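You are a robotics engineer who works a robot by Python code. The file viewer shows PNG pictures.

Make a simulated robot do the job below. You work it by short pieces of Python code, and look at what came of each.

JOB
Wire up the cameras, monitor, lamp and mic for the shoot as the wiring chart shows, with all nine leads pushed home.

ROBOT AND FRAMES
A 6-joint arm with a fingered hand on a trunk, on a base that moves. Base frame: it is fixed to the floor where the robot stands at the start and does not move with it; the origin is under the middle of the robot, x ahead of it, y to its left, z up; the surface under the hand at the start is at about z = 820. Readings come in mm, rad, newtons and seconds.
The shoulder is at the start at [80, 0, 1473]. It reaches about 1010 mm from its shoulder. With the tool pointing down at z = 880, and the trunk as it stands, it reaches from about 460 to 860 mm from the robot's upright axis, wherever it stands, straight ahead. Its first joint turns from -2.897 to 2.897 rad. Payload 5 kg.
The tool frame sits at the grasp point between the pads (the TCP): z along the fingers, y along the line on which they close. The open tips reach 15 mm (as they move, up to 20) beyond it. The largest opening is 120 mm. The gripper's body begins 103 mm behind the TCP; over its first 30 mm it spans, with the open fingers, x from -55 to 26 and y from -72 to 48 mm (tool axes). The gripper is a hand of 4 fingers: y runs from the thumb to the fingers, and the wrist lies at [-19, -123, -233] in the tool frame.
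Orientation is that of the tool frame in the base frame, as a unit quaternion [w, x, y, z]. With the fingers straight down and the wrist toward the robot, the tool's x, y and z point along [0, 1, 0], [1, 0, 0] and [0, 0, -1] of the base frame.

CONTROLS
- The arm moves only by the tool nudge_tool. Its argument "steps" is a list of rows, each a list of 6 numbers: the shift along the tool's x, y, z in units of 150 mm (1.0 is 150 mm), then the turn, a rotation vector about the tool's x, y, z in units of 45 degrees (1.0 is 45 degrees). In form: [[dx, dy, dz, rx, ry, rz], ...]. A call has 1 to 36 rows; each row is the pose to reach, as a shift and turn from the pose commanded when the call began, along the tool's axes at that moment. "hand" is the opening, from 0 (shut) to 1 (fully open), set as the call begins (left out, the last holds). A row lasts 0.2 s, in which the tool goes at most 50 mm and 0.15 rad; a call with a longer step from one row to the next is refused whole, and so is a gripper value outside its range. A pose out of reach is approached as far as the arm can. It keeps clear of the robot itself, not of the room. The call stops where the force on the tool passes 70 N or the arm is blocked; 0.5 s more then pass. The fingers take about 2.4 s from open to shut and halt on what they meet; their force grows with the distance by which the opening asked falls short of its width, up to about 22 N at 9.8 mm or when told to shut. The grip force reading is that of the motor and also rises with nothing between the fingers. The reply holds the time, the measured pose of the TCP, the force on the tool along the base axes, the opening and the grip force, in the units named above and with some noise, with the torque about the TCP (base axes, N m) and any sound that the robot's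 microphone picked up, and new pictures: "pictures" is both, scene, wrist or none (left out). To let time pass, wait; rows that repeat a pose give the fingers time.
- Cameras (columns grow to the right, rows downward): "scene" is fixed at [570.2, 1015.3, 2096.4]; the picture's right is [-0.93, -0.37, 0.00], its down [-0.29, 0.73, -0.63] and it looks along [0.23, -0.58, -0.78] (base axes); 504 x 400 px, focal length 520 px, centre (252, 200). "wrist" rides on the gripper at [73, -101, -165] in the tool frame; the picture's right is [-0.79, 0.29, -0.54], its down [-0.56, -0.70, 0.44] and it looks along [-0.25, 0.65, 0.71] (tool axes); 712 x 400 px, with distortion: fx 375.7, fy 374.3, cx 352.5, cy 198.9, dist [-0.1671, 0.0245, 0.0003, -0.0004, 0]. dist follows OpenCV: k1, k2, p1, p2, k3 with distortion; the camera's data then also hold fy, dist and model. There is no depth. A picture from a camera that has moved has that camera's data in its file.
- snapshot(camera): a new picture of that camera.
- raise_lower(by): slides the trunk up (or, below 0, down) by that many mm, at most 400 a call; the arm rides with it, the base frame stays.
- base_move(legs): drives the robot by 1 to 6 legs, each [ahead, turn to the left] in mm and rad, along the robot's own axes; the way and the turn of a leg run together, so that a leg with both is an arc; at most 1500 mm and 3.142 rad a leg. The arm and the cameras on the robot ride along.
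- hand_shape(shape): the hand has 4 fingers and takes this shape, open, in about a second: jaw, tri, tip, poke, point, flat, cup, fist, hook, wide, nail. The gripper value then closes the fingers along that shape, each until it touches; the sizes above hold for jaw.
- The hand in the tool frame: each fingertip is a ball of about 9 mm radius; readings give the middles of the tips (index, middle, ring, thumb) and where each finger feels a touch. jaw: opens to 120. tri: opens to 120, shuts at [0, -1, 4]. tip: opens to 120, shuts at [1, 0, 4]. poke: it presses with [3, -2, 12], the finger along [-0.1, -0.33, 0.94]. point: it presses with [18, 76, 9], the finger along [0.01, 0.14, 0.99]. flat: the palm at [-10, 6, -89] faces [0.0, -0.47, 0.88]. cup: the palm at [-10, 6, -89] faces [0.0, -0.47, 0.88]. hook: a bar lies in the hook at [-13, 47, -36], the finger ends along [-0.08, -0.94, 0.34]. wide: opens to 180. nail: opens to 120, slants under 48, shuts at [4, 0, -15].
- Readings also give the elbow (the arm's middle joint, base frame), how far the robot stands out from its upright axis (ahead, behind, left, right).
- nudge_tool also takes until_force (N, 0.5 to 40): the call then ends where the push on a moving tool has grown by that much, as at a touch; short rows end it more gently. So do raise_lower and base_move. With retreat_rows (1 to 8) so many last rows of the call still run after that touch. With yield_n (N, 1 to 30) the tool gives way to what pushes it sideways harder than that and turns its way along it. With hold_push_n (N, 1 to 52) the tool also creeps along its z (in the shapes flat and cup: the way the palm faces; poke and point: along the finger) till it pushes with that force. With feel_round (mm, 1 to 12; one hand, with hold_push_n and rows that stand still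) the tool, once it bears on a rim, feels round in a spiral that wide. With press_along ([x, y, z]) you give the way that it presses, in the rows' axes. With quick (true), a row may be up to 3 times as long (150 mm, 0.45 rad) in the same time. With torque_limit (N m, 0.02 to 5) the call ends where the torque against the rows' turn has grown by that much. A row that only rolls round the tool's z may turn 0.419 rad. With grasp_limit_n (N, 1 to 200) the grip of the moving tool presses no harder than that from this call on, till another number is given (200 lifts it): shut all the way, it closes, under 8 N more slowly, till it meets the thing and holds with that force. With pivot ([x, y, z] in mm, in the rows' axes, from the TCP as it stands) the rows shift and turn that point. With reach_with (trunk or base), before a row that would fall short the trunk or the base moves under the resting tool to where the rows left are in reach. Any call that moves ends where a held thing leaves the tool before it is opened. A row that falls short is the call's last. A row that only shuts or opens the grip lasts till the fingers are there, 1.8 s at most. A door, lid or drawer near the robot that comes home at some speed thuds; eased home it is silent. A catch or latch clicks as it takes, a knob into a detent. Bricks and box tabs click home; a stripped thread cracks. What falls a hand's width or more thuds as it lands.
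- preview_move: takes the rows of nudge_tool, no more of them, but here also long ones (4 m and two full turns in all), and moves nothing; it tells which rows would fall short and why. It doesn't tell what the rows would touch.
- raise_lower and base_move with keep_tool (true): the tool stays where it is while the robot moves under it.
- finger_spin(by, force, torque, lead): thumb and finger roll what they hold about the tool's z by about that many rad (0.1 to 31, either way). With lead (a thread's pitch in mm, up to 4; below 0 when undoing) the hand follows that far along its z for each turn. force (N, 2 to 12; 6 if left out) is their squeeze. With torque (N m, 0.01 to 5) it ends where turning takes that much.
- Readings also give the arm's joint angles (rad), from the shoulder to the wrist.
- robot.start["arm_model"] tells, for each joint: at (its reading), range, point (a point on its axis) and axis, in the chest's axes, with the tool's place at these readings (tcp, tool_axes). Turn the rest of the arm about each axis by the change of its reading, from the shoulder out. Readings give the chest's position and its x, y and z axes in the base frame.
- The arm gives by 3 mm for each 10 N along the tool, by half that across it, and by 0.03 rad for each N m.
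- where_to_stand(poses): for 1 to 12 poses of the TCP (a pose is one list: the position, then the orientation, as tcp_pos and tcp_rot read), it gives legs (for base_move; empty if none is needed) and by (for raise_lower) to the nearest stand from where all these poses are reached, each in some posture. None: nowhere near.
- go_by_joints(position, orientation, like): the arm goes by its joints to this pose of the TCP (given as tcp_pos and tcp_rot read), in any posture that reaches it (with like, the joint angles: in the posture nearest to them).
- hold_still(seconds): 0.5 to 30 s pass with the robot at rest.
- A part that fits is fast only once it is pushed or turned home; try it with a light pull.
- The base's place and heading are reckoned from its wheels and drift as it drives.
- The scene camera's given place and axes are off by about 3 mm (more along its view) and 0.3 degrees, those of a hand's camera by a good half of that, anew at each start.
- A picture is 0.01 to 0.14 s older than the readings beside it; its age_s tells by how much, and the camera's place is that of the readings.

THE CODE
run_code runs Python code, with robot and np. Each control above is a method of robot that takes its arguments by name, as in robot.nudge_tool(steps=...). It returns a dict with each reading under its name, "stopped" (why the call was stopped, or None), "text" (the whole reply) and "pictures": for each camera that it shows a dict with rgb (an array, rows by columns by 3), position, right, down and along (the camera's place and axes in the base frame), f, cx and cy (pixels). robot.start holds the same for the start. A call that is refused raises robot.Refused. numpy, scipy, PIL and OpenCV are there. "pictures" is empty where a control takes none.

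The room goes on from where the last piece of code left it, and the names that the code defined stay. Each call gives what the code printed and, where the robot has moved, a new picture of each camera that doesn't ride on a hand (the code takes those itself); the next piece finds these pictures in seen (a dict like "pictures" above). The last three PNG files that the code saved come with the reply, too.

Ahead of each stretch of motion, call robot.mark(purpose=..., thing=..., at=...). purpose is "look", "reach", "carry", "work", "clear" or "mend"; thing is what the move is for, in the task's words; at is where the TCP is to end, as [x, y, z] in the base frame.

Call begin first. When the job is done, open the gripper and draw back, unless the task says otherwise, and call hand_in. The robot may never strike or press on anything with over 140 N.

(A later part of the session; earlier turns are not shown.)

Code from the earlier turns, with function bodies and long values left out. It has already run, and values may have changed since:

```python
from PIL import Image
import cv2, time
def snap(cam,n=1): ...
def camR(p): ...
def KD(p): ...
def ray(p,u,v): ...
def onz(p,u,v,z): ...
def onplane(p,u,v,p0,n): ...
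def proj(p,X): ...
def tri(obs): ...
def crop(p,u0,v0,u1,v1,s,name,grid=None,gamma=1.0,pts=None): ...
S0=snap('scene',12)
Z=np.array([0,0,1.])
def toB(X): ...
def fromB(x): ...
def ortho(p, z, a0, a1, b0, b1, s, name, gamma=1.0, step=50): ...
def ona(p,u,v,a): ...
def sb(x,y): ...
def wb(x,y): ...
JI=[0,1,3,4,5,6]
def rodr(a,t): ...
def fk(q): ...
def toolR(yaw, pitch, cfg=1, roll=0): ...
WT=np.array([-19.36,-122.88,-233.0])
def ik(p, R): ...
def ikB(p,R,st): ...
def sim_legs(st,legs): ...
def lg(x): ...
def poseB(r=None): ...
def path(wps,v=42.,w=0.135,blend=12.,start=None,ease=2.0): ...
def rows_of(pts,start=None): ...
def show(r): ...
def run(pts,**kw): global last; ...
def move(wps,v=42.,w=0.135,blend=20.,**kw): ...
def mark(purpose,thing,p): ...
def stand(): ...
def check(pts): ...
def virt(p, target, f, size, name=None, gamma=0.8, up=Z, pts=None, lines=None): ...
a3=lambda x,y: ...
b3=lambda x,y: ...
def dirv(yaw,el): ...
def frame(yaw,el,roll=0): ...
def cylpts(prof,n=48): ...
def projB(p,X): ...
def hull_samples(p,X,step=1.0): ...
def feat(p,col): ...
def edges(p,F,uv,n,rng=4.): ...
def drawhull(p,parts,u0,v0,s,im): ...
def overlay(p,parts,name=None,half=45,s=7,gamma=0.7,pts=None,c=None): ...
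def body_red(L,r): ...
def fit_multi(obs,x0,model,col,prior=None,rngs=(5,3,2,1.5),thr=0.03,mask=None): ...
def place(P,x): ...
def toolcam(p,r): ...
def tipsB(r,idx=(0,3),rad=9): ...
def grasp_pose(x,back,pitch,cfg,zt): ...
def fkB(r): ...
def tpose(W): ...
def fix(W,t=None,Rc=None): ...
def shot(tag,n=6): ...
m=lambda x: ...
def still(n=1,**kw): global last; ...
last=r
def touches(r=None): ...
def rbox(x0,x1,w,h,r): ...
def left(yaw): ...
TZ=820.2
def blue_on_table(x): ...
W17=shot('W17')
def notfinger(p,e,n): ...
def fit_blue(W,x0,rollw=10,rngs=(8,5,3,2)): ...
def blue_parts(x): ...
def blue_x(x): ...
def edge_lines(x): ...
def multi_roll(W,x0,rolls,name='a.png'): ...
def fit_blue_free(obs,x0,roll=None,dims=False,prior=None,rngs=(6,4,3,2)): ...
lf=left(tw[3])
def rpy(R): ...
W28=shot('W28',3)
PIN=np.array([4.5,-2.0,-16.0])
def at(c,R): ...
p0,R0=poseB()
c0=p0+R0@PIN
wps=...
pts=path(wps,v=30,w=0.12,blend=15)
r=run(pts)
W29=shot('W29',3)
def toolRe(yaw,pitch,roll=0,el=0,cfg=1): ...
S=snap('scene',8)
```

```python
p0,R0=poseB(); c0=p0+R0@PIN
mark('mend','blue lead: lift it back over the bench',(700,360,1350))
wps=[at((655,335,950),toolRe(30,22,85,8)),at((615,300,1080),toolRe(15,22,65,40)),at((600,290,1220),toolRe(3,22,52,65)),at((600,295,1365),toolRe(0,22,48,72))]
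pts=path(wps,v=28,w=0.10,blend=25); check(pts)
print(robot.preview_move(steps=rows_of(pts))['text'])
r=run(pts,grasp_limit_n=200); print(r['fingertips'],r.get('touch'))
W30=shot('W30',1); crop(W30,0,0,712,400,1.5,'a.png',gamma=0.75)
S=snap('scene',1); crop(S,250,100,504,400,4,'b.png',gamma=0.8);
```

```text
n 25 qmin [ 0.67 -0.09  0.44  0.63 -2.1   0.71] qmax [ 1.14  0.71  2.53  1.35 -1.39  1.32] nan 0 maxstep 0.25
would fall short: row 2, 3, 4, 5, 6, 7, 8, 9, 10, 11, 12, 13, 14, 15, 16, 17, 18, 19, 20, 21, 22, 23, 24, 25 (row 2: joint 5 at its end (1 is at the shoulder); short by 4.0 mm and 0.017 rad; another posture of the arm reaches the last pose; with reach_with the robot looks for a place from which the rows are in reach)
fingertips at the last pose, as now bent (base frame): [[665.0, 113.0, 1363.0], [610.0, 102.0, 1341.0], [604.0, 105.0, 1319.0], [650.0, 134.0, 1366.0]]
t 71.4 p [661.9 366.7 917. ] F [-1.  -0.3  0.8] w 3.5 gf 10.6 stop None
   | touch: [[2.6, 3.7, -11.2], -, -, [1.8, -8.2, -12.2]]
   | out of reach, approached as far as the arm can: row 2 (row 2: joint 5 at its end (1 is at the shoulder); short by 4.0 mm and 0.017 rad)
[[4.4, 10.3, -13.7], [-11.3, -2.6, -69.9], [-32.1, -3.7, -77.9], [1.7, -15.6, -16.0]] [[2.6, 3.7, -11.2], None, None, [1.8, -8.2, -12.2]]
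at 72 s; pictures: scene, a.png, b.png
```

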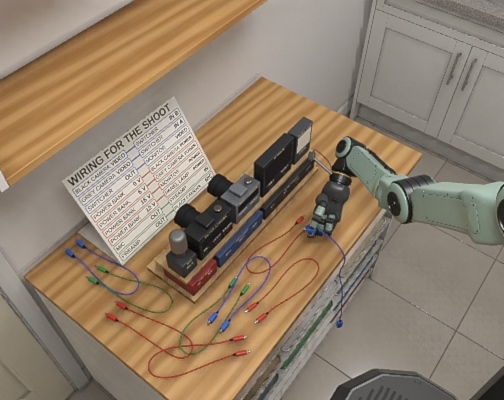

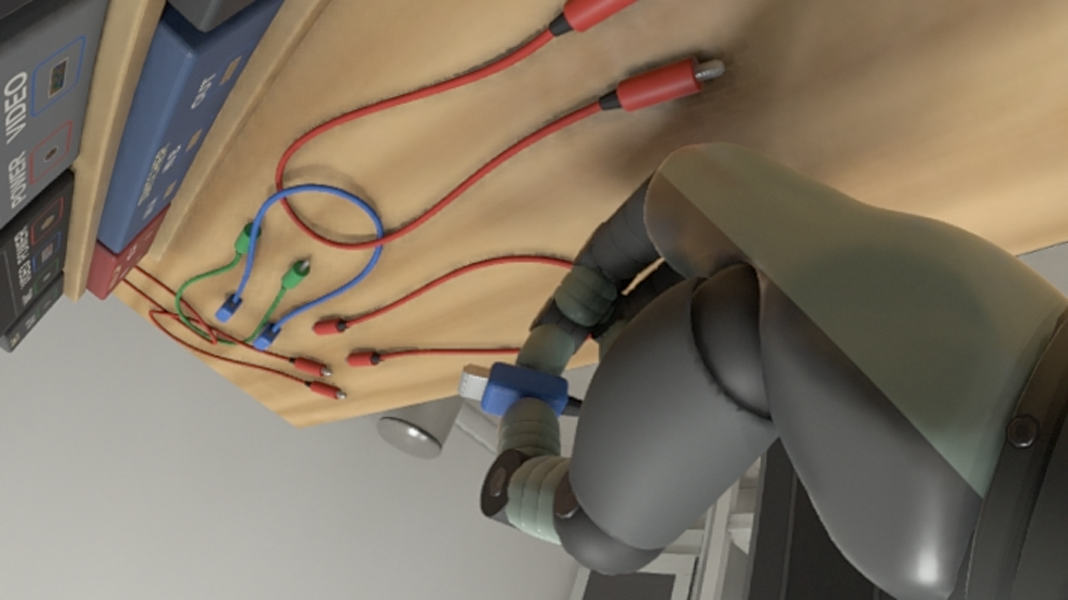

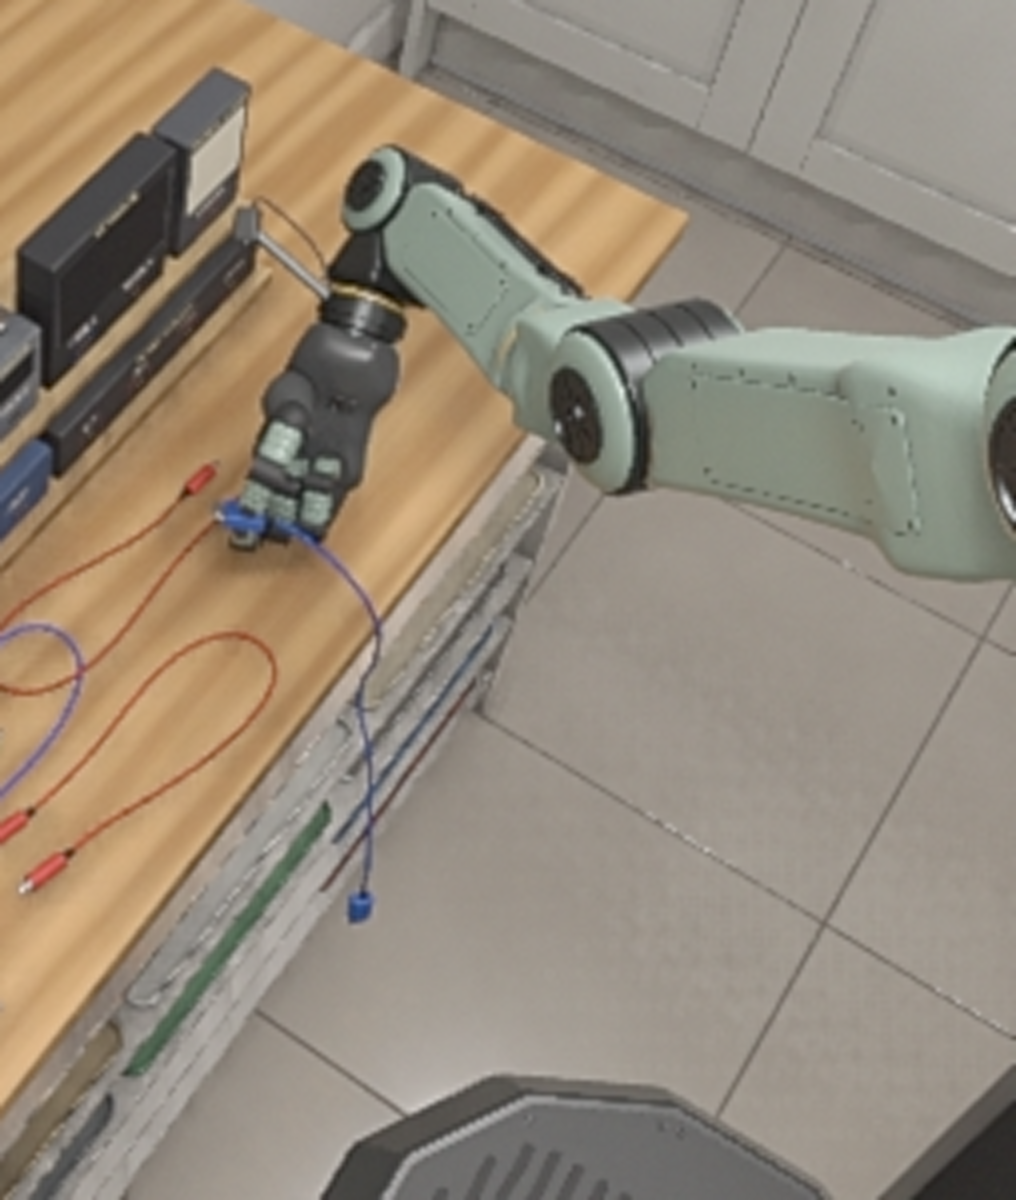

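```python
def ok(pts):
    t=robot.preview_move(steps=rows_of(pts))['text'].split('\n')[0]
    if 'every row is in reach' not in t: print('PREVIEW',t); return False
    return True
def go(pts,**kw):
    if not ok(pts): check(pts); raise RuntimeError('not in reach')
    return run(pts,**kw)
wps=[at((660,345,935),toolRe(22,22,75,5)),at((620,305,1080),toolRe(5,22,58,42)),at((605,292,1220),toolRe(0,22,50,66)),at((605,295,1365),toolRe(0,22,48,72))]
pts=path(wps,v=28,w=0.10,blend=20); check(pts)
r=go(pts); print(r['fingertips'],r.get('touch'))
W30=shot('W30',1); crop(W30,0,0,712,400,1.5,'a.png',gamma=0.75)
S=snap('scene',1); crop(S,250,0,504,400,3,'b.png',gamma=0.8);
```

```text
n 25 qmin [ 0.68 -0.14  0.66  0.66 -2.05  0.78] qmax [ 1.11  0.61  2.52  1.3  -1.36  1.32] nan 0 maxstep 0.21
PREVIEW would fall short: row 2, 3, 4, 5, 6, 7, 8, 9, 10, 11, 12, 13, 14, 15, 16, 17, 18, 19, 20, 21, 22, 23, 24, 25 (row 2: joint 5 at its end (1 is at the shoulder); short by 5.0 mm and 0.087 rad; another posture of the arm reaches the last pose; with reach_with the robot looks for a place from which the rows are in reach)
n 25 qmin [ 0.68 -0.14  0.66  0.66 -2.05  0.78] qmax [ 1.11  0.61  2.52  1.3  -1.36  1.32] nan 0 maxstep 0.21
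Traceback (most recent call last):
  File "code46", line 11, in <module>
    r=go(pts); print(r['fingertips'],r.get('touch'))
  File "code46", line 7, in go
    if not ok(pts): check(pts); raise RuntimeError('not in reach')
                                ^^^^^^^^^^^^^^^^^^^^^^^^^^^^^^^^^^
RuntimeError: not in reach
at 75 s; pictures: scene
```

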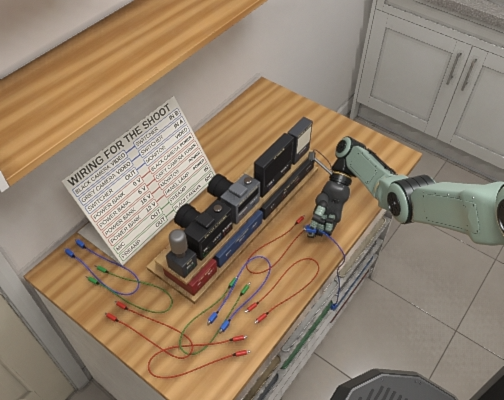

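```python
print(last['joint angles'])
p0,R0=poseB(); c0=p0+R0@PIN
wps=[at(c0+[-8,0,0],toolRe(15,22,72,3)),at((620,315,1080),toolRe(0,22,55,45)),at((605,292,1220),toolRe(0,22,50,66)),at((605,295,1365),toolRe(0,22,48,72))]
pts=path(wps,v=28,w=0.10,blend=20); q=check(pts); print(q[:6])
r=go(pts); print(r['fingertips'],r.get('touch'))
W30=shot('W30',1); crop(W30,0,0,712,400,1.5,'a.png',gamma=0.75)
S=snap('scene',1); crop(S,250,0,504,400,3,'b.png',gamma=0.8);
```

```text
[0.681, 0.641, 0.0, 0.595, 0.651, -2.011, 0.752]
n 27 qmin [ 0.68 -0.17  0.66  0.66 -2.03  0.78] qmax [ 1.11  0.61  2.52  1.3  -1.36  1.32] nan 0 maxstep 0.19
[[ 0.681  0.613  0.659  0.66  -2.022  0.777]
 [ 0.691  0.527  0.849  0.681 -2.034  0.854]
 [ 0.702  0.442  1.032  0.693 -2.023  0.927]
 [ 0.71   0.368  1.184  0.694 -1.995  0.986]
 [ 0.716  0.3    1.321  0.684 -1.956  1.038]
 [ 0.72   0.236  1.44   0.671 -1.911  1.079]]
PREVIEW would fall short: row 2, 3, 4, 5 (row 2: joint 5 at its end (1 is at the shoulder); short by 2.0 mm and 0.07 rad; another posture of the arm reaches the last pose; with reach_with the robot looks for a place from which the rows are in reach)
n 27 qmin [ 0.68 -0.17  0.66  0.66 -2.03  0.78] qmax [ 1.11  0.61  2.52  1.3  -1.36  1.32] nan 0 maxstep 0.19
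Traceback (most recent call last):
  File "code47", line 6, in <module>
    r=go(pts); print(r['fingertips'],r.get('touch'))
  File "code46", line 7, in go
    if not ok(pts): check(pts); raise RuntimeError('not in reach')
                                ^^^^^^^^^^^^^^^^^^^^^^^^^^^^^^^^^^
RuntimeError: not in reach
at 78 s; pictures: scene
```

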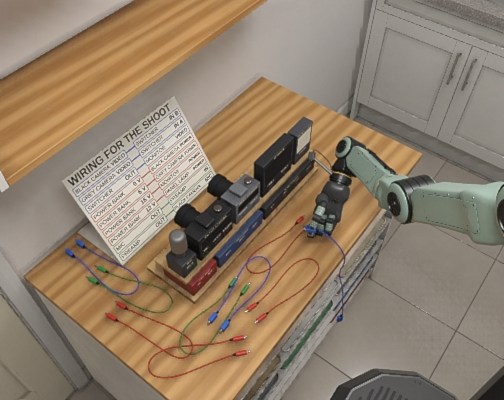

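```python
wps=[at(c0+[-10,0,0],toolRe(8,22,84,10)),at((620,315,1080),toolRe(0,22,55,45)),at((605,292,1220),toolRe(0,22,50,66)),at((605,295,1365),toolRe(0,22,48,72))]
pts=path(wps,v=28,w=0.10,blend=20); q=check(pts); print(q[:6])
r=go(pts); print(r['fingertips'],r.get('touch'))
W30=shot('W30',1); crop(W30,0,0,712,400,1.5,'a.png',gamma=0.75)
S=snap('scene',1); crop(S,250,0,504,400,3,'b.png',gamma=0.8);
```

```text
n 27 qmin [ 0.68 -0.17  0.65  0.67 -2.02  0.77] qmax [ 1.11  0.62  2.52  1.3  -1.36  1.32] nan 0 maxstep 0.16
[[ 0.684  0.616  0.648  0.665 -2.019  0.774]
 [ 0.704  0.534  0.807  0.714 -2.025  0.845]
 [ 0.729  0.449  0.963  0.765 -2.007  0.917]
 [ 0.752  0.374  1.094  0.805 -1.973  0.975]
 [ 0.773  0.305  1.205  0.838 -1.928  1.023]
 [ 0.793  0.237  1.308  0.864 -1.873  1.063]]
PREVIEW would fall short: row 2 (row 2: joint 5 at its end (1 is at the shoulder); short by 1.0 mm and 0.07 rad; another posture of the arm reaches the last pose; with reach_with the robot looks for a place from which the rows are in reach)
n 27 qmin [ 0.68 -0.17  0.65  0.67 -2.02  0.77] qmax [ 1.11  0.62  2.52  1.3  -1.36  1.32] nan 0 maxstep 0.16
Traceback (most recent call last):
  File "code48", line 4, in <module>
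    r=go(pts); print(r['fingertips'],r.get('touch'))
  File "code46", line 7, in go
    if not ok(pts): check(pts); raise RuntimeError('not in reach')
                                ^^^^^^^^^^^^^^^^^^^^^^^^^^^^^^^^^^
RuntimeError: not in reach
at 80 s; pictures: scene
```

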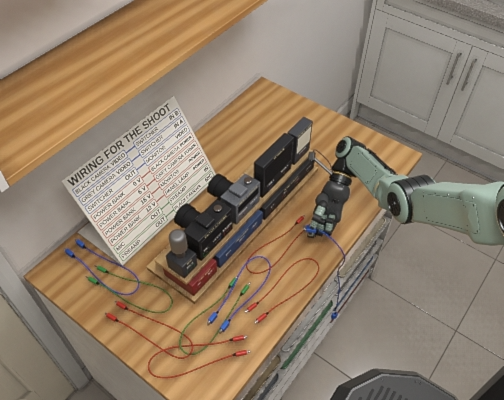

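```python
def fkS(q,st=None):
    a,b,h,z=st or stand(); Rh=rodr(Z,np.radians(h)); p,R,_,_=fk(q); return Rh@p+np.array([a,b,z]),Rh@R
def qnow(): return np.array(last['joint angles'])[JI]
def jwps(wps,n=6):
    # waypoints joined by straight lines in joint space
    p0,R0=poseB(); q=min(ikB(p0,R0,stand()) or [qnow()],key=lambda x:np.abs(x-qnow()).sum()); out=[]
    for p,R in wps:
        q1=min(ikB(p,R,stand()),key=lambda x:np.abs(x-q).sum())
        out+=[fkS(q+(q1-q)*k/n) for k in range(1,n)]+[(p,R)]; q=q1
    return out
wps=jwps([at((625,318,1060),toolRe(0,22,55,45))])+[at((605,292,1220),toolRe(0,22,50,66)),at((605,295,1365),toolRe(0,22,48,72))]
print(np.array([(p+R@PIN) for p,R in wps]).round())
pts=path(wps,v=28,w=0.10,blend=20); q=check(pts); print(q[:4])
r=go(pts); print(r['fingertips'],r.get('touch'))
W30=shot('W30',1); crop(W30,0,0,712,400,1.5,'a.png',gamma=0.75)
S=snap('scene',1); crop(S,250,0,504,400,3,'b.png',gamma=0.8);
```

```text
[[ 677.  338.  899.]
 [ 680.  326.  898.]
 [ 676.  316.  914.]
 [ 666.  311.  947.]
 [ 649.  311.  996.]
 [ 625.  318. 1060.]
 [ 605.  292. 1220.]
 [ 605.  295. 1365.]]
n 27 qmin [ 0.68 -0.18  0.63  0.66 -2.01  0.76] qmax [ 1.11  0.63  2.52  1.3  -1.36  1.32] nan 0 maxstep 0.12
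[[ 0.683  0.626  0.626  0.658 -2.008  0.758]
 [ 0.701  0.575  0.722  0.683 -1.979  0.771]
 [ 0.723  0.518  0.822  0.709 -1.934  0.778]
 [ 0.747  0.456  0.933  0.738 -1.891  0.789]]
t 88.9 p [ 617.2  303.3 1362.3] F [ 0.1  0.  -0.3] w 3.1 gf 10.2 stop None
   | touch: [[4.3, 3.6, -12.2], -, -, [2.2, -8.2, -13.0]]
[[4.4, 10.3, -13.7], [-11.3, -2.6, -69.9], [-32.1, -3.7, -77.9], [2.9, -14.5, -15.6]] [[4.3, 3.6, -12.2], None, None, [2.2, -8.2, -13.0]]
at 90 s; pictures: scene, a.png, b.png
```

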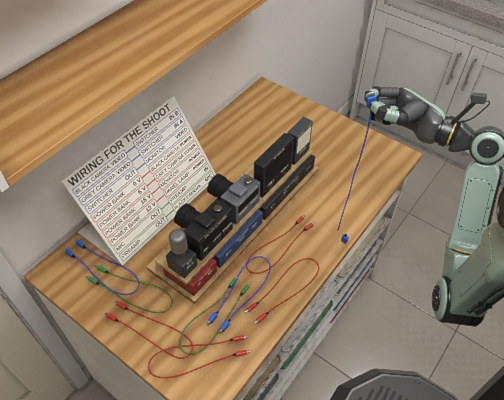

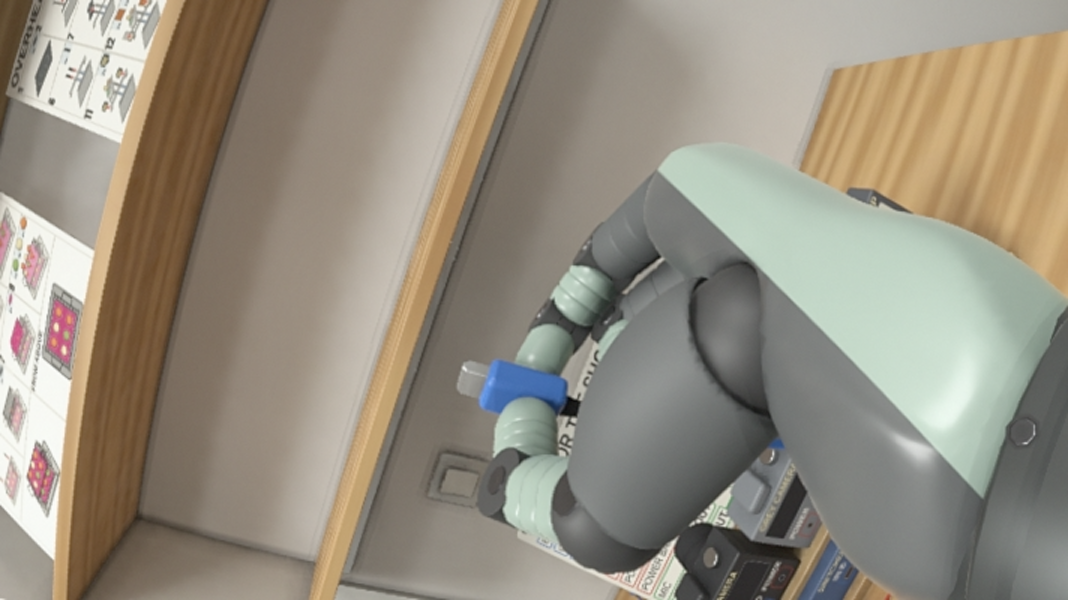

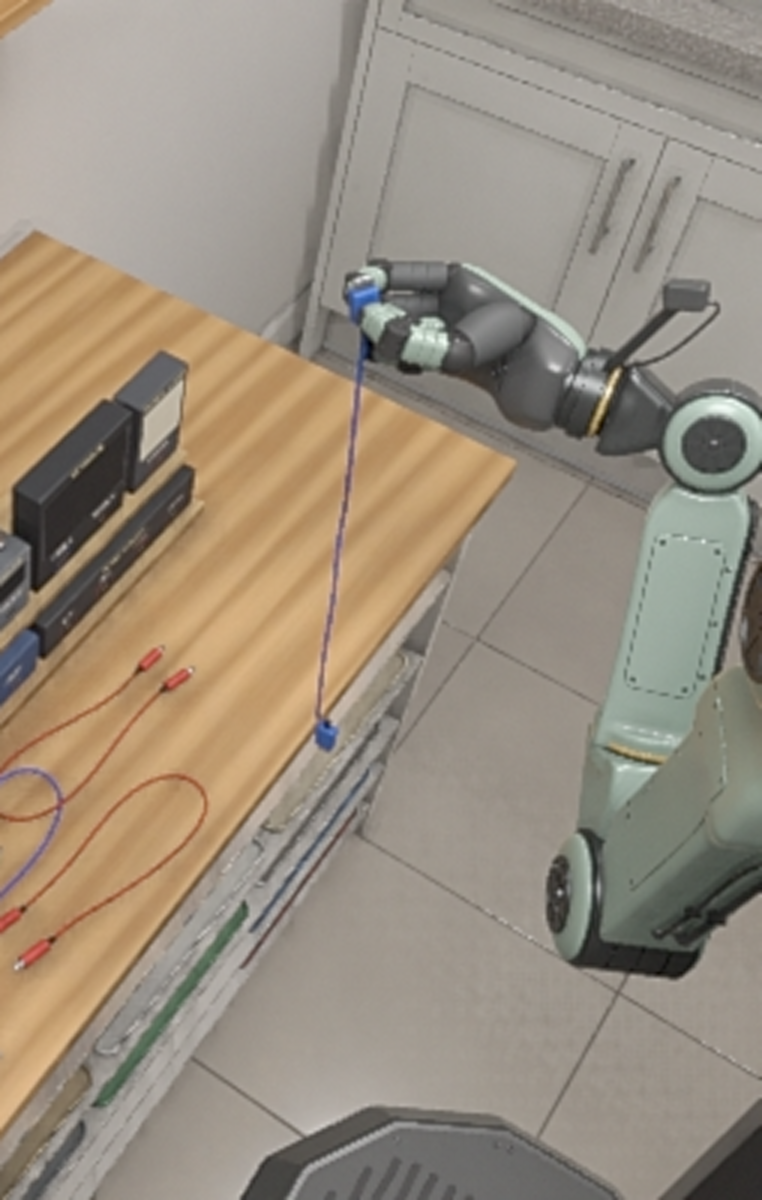

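```python
p0,R0=poseB()
pts=[(p0+np.array([85,88,0])*k/7,R0) for k in range(1,8)]
mark('mend','blue lead: lay it flat on the bench',(790,-50,860))
r=go(pts)
SOFF=np.array([15,-2,0])
def sray(u,v):
    o,d=ray(S0,u,v); return toB(o)+SOFF,toB(d)
cs=[]
for i in range(6):
    S=snap('scene',1); F=feat(S,'blue'); mk=(F>0.12).astype(np.uint8); mk[:170]=0; mk[:,:290]=0
    mk=cv2.morphologyEx(mk,cv2.MORPH_OPEN,np.ones((3,3),np.uint8)); v,u=np.nonzero(mk); cs.append((u.mean(),v.mean()))
print(np.array(cs)); u,v=np.mean(cs,0); o,d=sray(u,v)
for z in (840,860,880,900): print(o+d*(z-o[2])/d[2])
print(poseB()[0]+poseB()[1]@PIN)
```

```text
t 91.9 p [ 703.3  391.2 1363.6] F [ 0.3  0.4 -0.4] w 3.2 gf 10.5 stop None
   | touch: [[3.4, 4.2, -13.3], -, -, [1.3, -8.0, -12.6]]
[[303.074 242.593]
 [310.759 246.897]
 [314.062 249.094]
 [314.    249.5  ]
 [310.074 247.444]
 [302.926 243.407]]
[664.402 365.148 840.   ]
[658.445 377.315 860.   ]
[652.488 389.482 880.   ]
[646.53  401.649 900.   ]
[ 690.869  380.264 1365.716]
at 93 s; pictures: scene
```

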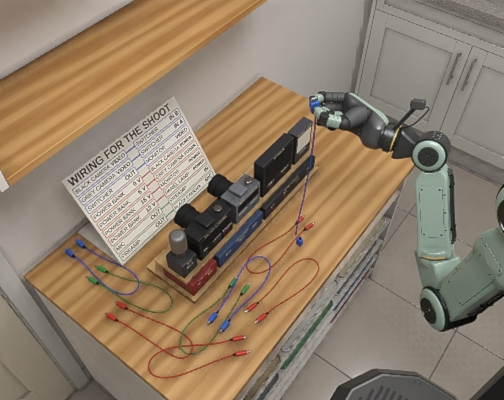

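```python
def trunk(by,**kw):
    global last
    r=robot.raise_lower(by=by,**kw); last=r; show(r); return r
trunk(-24)
wps=[at((690,330,1322),toolRe(0,22,48,70)),at((685,270,1290),toolRe(0,22,48,68)),at((680,110,1120),toolRe(-5,22,50,50))]
pts=path(wps,v=28,w=0.10,blend=20); q=check(pts)
r=go(pts)
S=snap('scene',1); crop(S,250,100,450,300,5,'b.png',gamma=0.8);
```

```text
t 96.3 p [ 702.6  390.9 1339.8] F [-0.1 -0.9  0. ] w 3.1 gf 10.3 stop None
   | touch: [[4.0, 4.6, -13.0], -, -, [1.8, -8.8, -14.4]]
n 15 qmin [ 0.67  0.04  1.76  0.86 -1.43  0.93] qmax [ 1.13  0.26  2.52  1.13 -1.18  1.44] nan 0 maxstep 0.07
t 99.9 p [ 692.5  120.4 1112.4] F [ 0.3 -0.  -0.4] w 3.2 gf 10.2 stop None
   | touch: [[2.5, 4.4, -12.4], -, -, [1.4, -7.8, -12.6]]
at 100 s; pictures: scene, b.png
```

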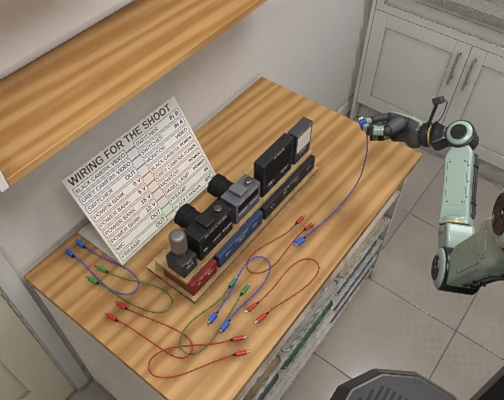

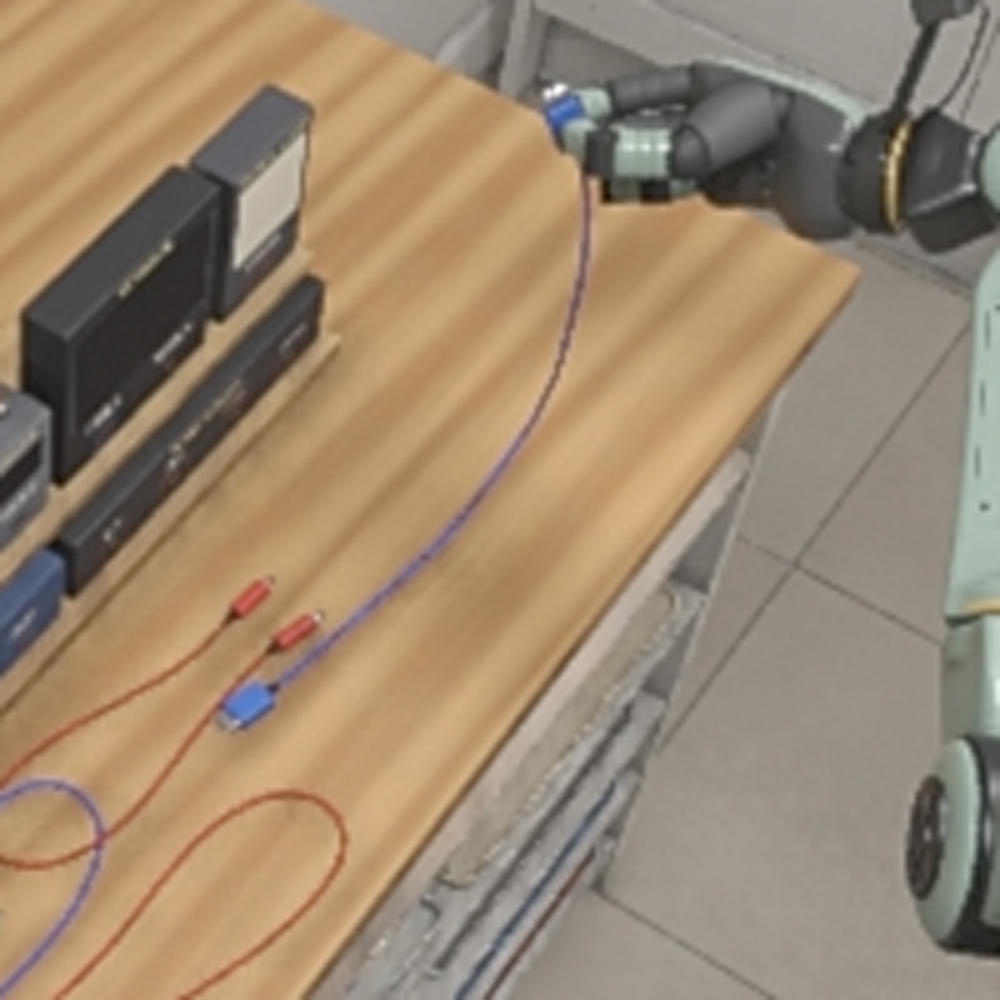

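```python
trunk(-110,keep_tool=True)
wps=[at((675,20,1020),toolRe(-15,22,52,35)),at((700,-60,920),toolRe(-30,22,55,12)),at((750,-95,863),toolRe(-40,22,55,0))]
pts=path(wps,v=28,w=0.10,blend=20); q=check(pts)
r=go(pts)
S=snap('scene',3); crop(S,250,100,450,300,5,'b.png',gamma=0.8);
W31=shot('W31',2); crop(W31,0,0,712,400,1.5,'a.png',gamma=0.75);
```

```text
t 102.1 p [ 693.6  119.1 1113.5] F [-0.3 -0.2  0.1] w 3.6 gf 10.0 stop None
   | touch: [[4.2, 4.0, -13.4], -, -, [1.9, -7.8, -13.6]]
n 15 qmin [ 1.02  0.39  0.61  0.35 -1.59  1.17] qmax [ 1.17  0.92  1.92  1.04 -1.32  1.52] nan 0 maxstep 0.2
t 105.6 p [758.  -87.7 851.6] F [ 0.8 -0.2  0. ] w 2.2 gf 9.4 stop None
   | touch: [[3.0, 3.2, -9.7], -, -, [-0.5, -8.3, -10.7]]
at 106 s; pictures: scene, b.png, a.png
```

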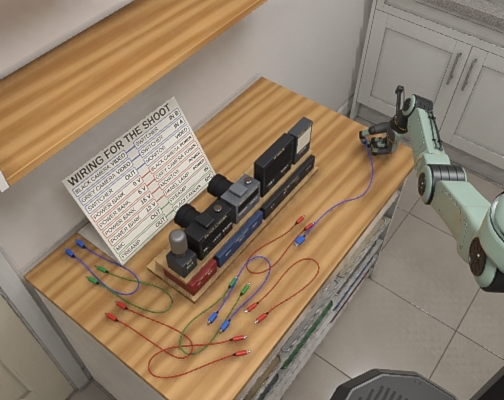

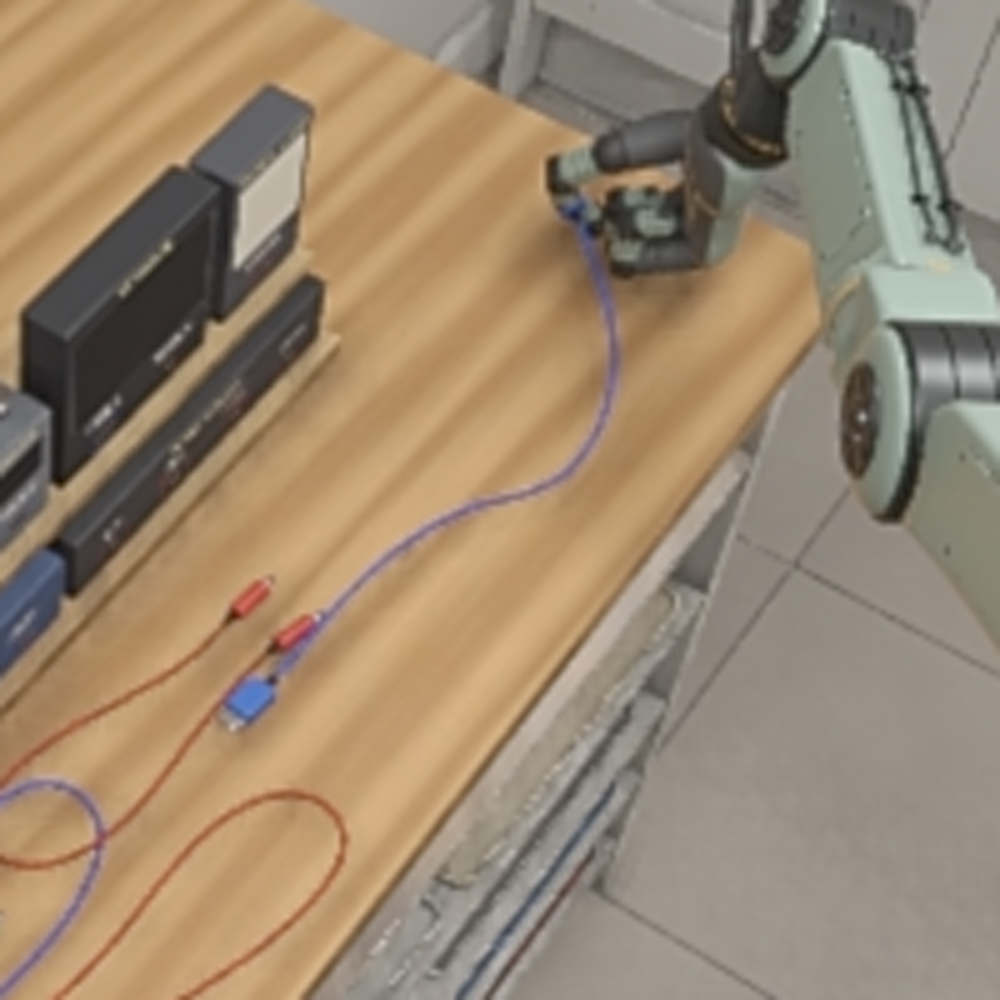

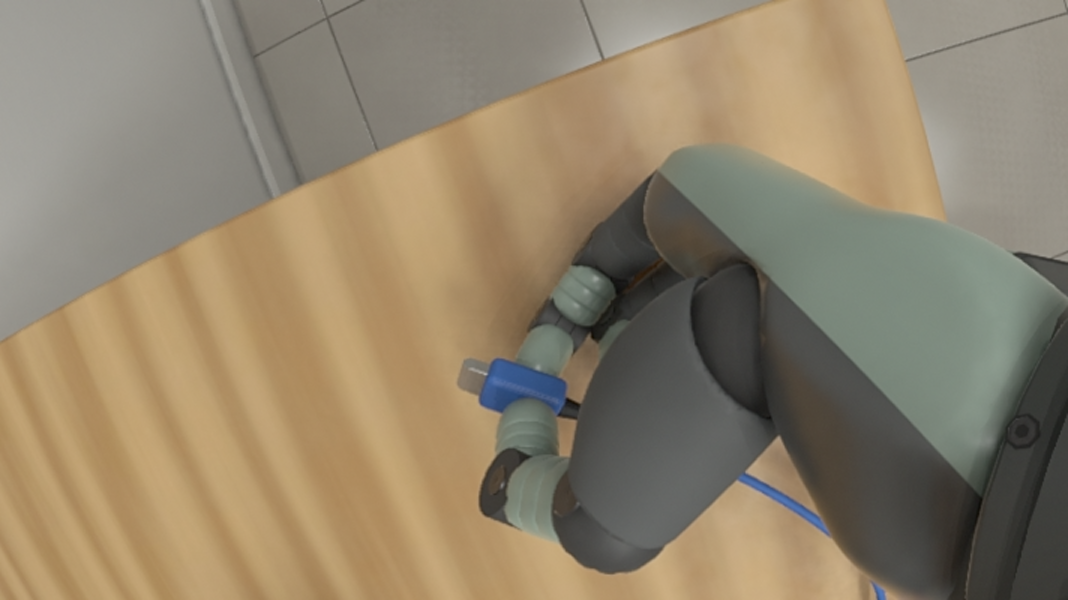

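```python
p0,R0=poseB()
mark('clear','blue lead',p0+[0,0,80])
r=run([(p0+[0,0,3],R0),(p0+[0,0,5]-4*R0[:,2],R0),(p0+[0,0,6]-14*R0[:,2],R0),(p0+[0,0,12]-30*R0[:,2],R0)],hand=0.26)
W32=shot('W32',1)
o,d=sray(250+247/5-.5,100+706/5-.5); cb=o+d*(826-o[2])/d[2]; print(cb)
PIN=np.array([2.6,-0.9,-16.1])
mark('reach','blue lead, first plug',cb)
wps=[at((730,-40,960),toolR(-10,22,1,30)),at((690,200,930),toolR(55,22,1,5)),at(cb+[-3,-3,34],toolR(88,22))]
pts=path(wps,v=42,w=0.135,blend=20); q=check(pts)
r=go(pts)
W33=shot('W33',4); crop(W33,0,0,712,400,2,'a.png',gamma=0.75); crop(W32,0,0,712,400,1.2,'b.png',gamma=0.75);
```

```text
t 107.0 p [735.8 -96.5 878.2] F [1.1 0.1 1.1] w 31.6 gf 0.2 stop None
[703.837 357.838 826.   ]
n 21 qmin [ 0.6   0.12  0.8   0.1  -1.71 -0.25] qmax [ 1.05  0.87  1.97  0.59 -1.45  1.52] nan 0 maxstep 0.11
t 111.8 p [698.  360.2 846.1] F [-0.2  0.2 -0.2] w 31.8 gf 0.1 stop None
at 112 s; pictures: scene, a.png, b.png
```

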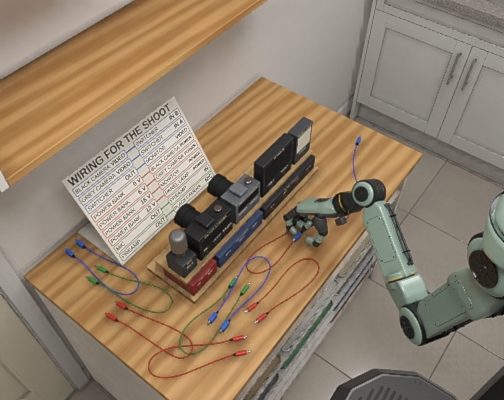

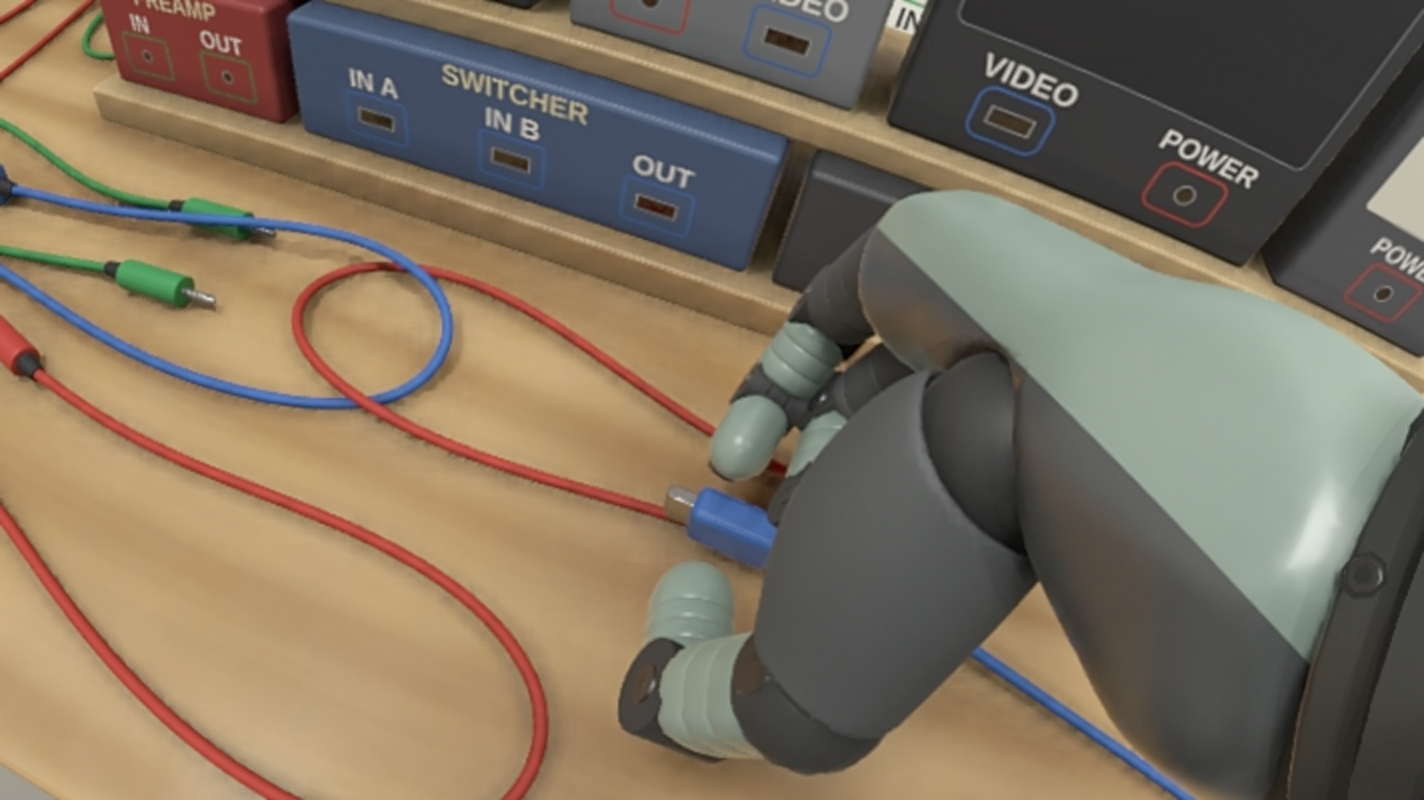

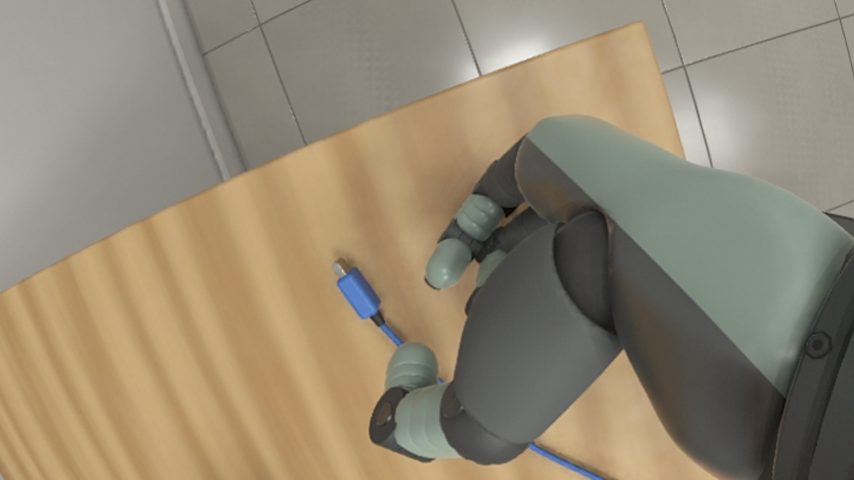

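```python
xs=multi_roll(W33,(708,360,85),(-65,-80,-95))
ortho(W33,823,600,860,220,560,3.5,'b.png',gamma=0.8,step=20)
print(last['fingertips'])
```

```text
[715.961 364.398  92.67  -65.003] 0.55 81
[717.967 364.338  86.817 -80.017] 0.62 99
[718.707 364.291  82.828 -94.981] 0.41 95
[[3.4, 24.0, -14.6], [-11.6, -5.0, -56.1], [-33.4, -8.8, -65.4], [1.9, -24.9, -17.1]]
at 112 s; pictures: a.png, b.png
```

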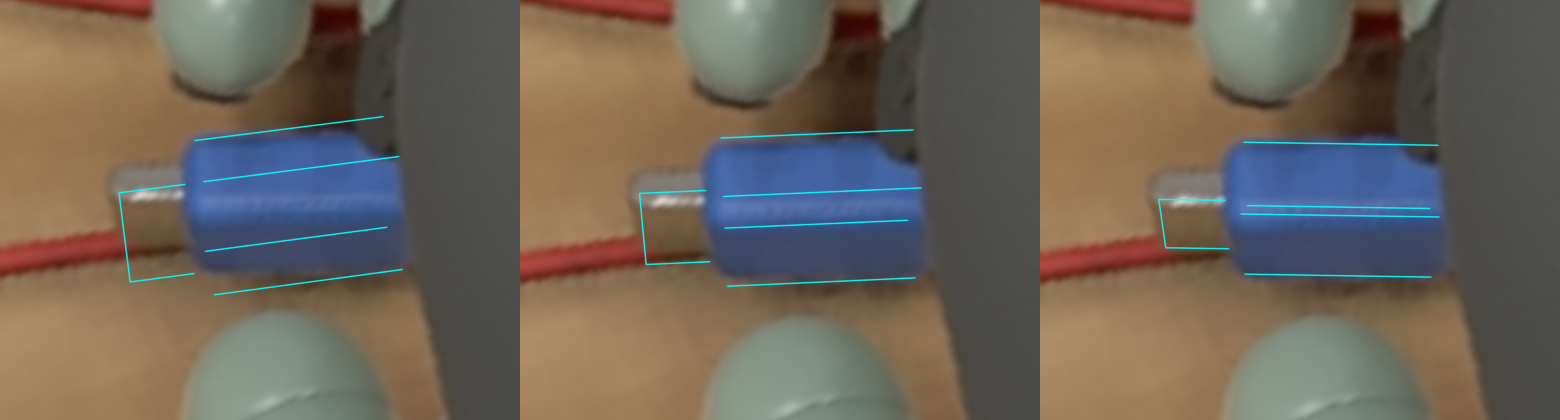

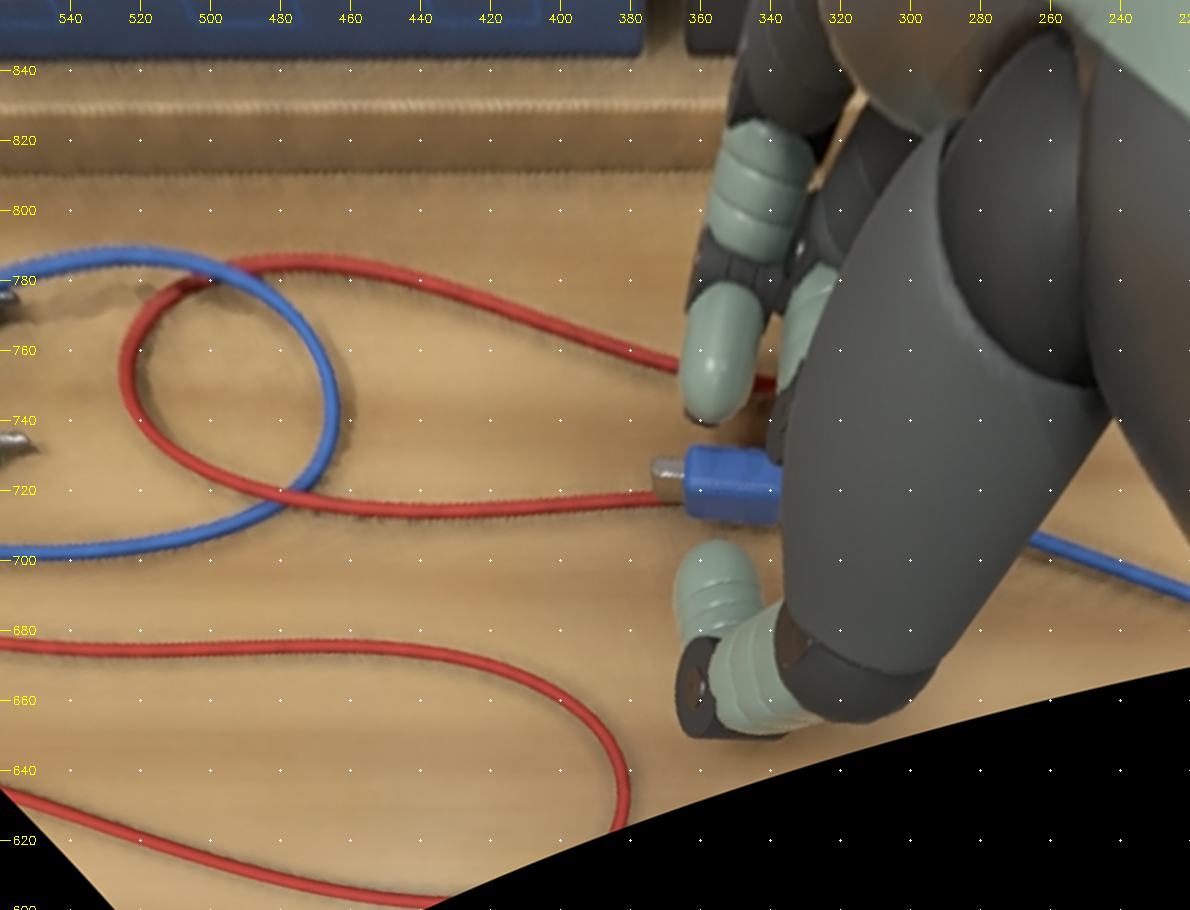

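```python
c=np.array([716.5,364.3,0])-15*dirv(86,0); c[2]=TZ+15.5
Rg=toolR(86,18)
mark('reach','blue lead, first plug',c)
r=go(path([at(c+[0,0,18],Rg),at(c,Rg)],v=18,w=0.1,blend=12)); print(touches())
r=still(1,hand=0.0,grasp_limit_n=6); print(touches())
W34=shot('W34',2)
c2=np.array([640,335,c[2]]); R2=toolR(92,18)
mark('carry','blue lead, first plug',c2)
r=go(path([at(c+[0,0,14],Rg),at(c2+[15,0,14],R2),at(c2+[0,0,-1.5],R2)],v=22,w=0.1,blend=12)); print(touches())
W35=shot('W35',2); Image.fromarray(np.concatenate([crop(W,240,140,460,400,3.5,None,gamma=0.75) for W in (W34,W35)],1)).save('a.png')
```

```text
t 113.0 p [717.6 350.3 818.8] F [0.  0.2 0.3] w 31.8 gf 0.1 stop None
[]
t 115.0 p [717.6 350.4 819.1] F [0.9 1.3 0.2] w 6.7 gf 6.1 stop None
   | mean force: [0.07, -0.16, 0.11]
   | touch: [[5.1, 3.6, -13.7], -, -, [2.1, -8.2, -17.3]]
[array([721.2, 350.6, 833.7]), None, None, array([709.2, 347.5, 836.2])]
t 117.1 p [643.3 337.2 820.4] F [ 0.2 -0.4  0.6] w 6.0 gf 6.2 stop None
   | touch: [[4.5, 3.5, -13.1], -, -, [3.2, -8.9, -16.7]]
[array([646.8, 337.6, 834.2]), None, None, array([634.5, 334.9, 837.3])]
at 117 s; pictures: scene, a.png
```

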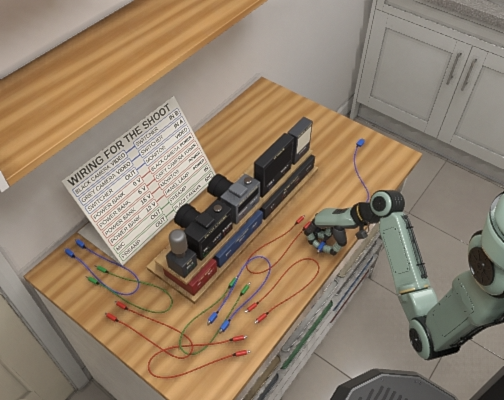

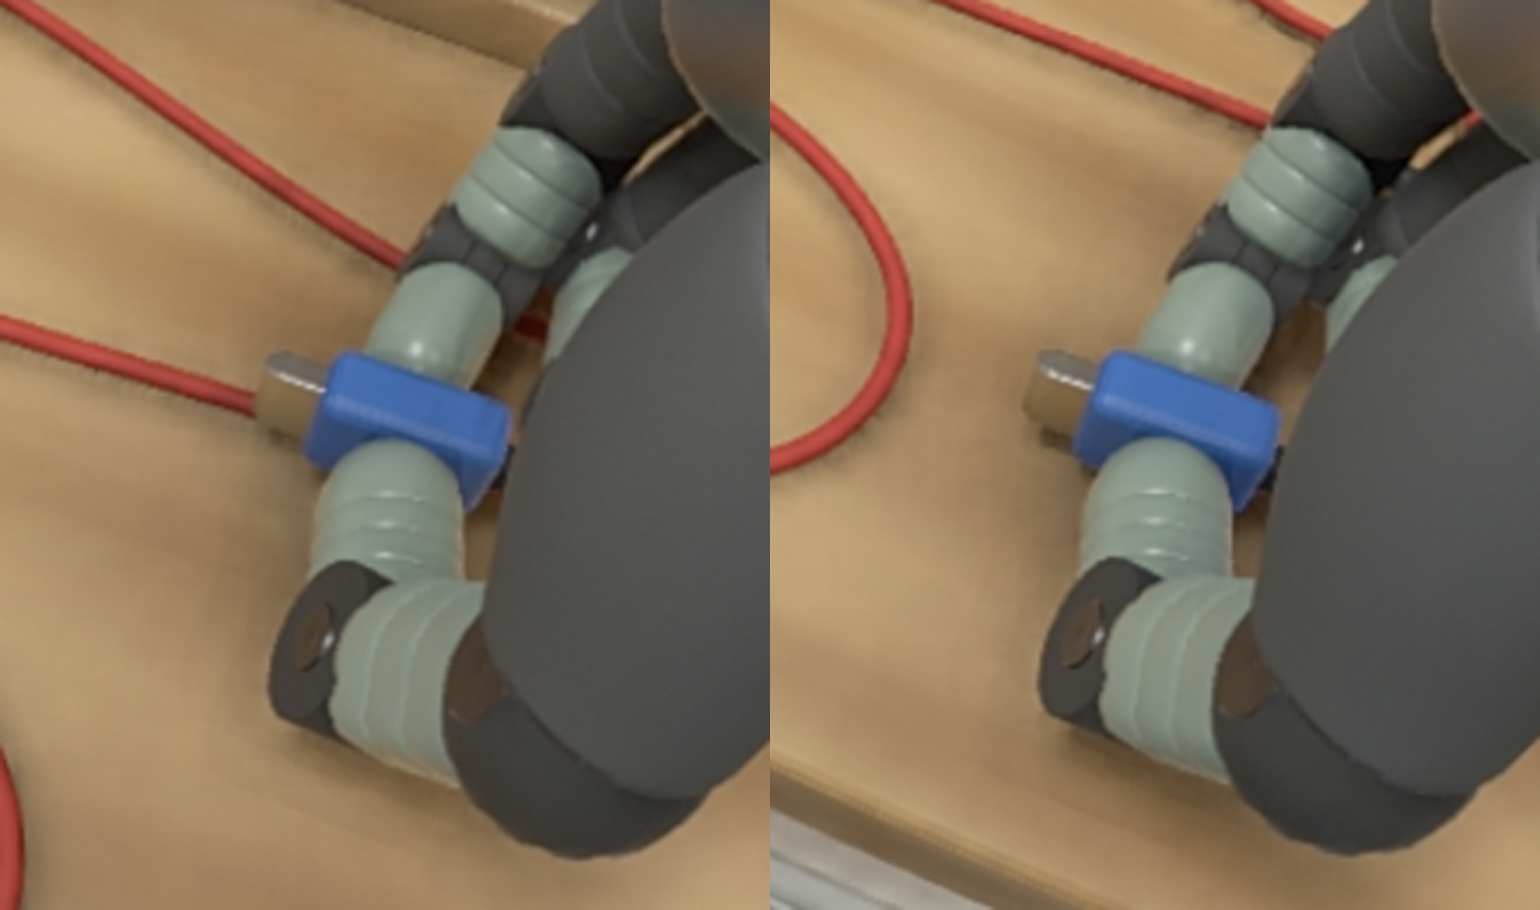

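```python
p0,R0=poseB()
r=run([(p0+[0,0,-2.5],R0),(p0+[0,0,-3],R0)],hand=0.175); print(r['fingertips'])
THB=np.array([2.8,-19.7,-16.8]); lf=left(92)
cpl=np.array([640.7,336.2,0])
Rr=toolR(92,22,1,18)
p1,_=poseB()
mark('work','blue lead, first plug: roll it flat into the pinch',cpl+[-10,0,TZ])
tgt=cpl+3*lf+[0,0,TZ+18+9.6+7]
r=go(path([(p1+[0,0,19],R0),(tgt-Rr@THB,Rr)],v=16,w=0.1,blend=10)); print(r['fingertips'],tgt-Rr@THB)
W36=shot('W36',4)
x=fit_blue(W36,(640,351,92,90),rollw=3); overlay(W36,[blue_on_table(x)]+tipsB(last),'a.png',half=60,s=7);
S=snap('scene',3); crop(S,250,100,450,300,4,'b.png',gamma=0.8);
```

```text
t 118.0 p [641.8 337.2 816.4] F [-0.5 -0.   0.2] w 13.5 gf 0.0 stop None
[[5.6, 13.6, -14.8], [-11.1, -2.2, -68.6], [-33.0, -5.9, -77.5], [2.7, -20.7, -15.8]]
t 119.6 p [652.4 340.1 832.8] F [ 0.1  0.9 -0.1] w 21.8 gf 0.1 stop None
[[4.0, 20.2, -13.5], [-11.0, -4.0, -57.0], [-33.4, -8.5, -66.6], [3.1, -20.4, -16.3]] [651.163 340.265 832.9  ]
[638.149 349.971  93.344  89.937] 0.35 36
at 120 s; pictures: scene, a.png, b.png
```

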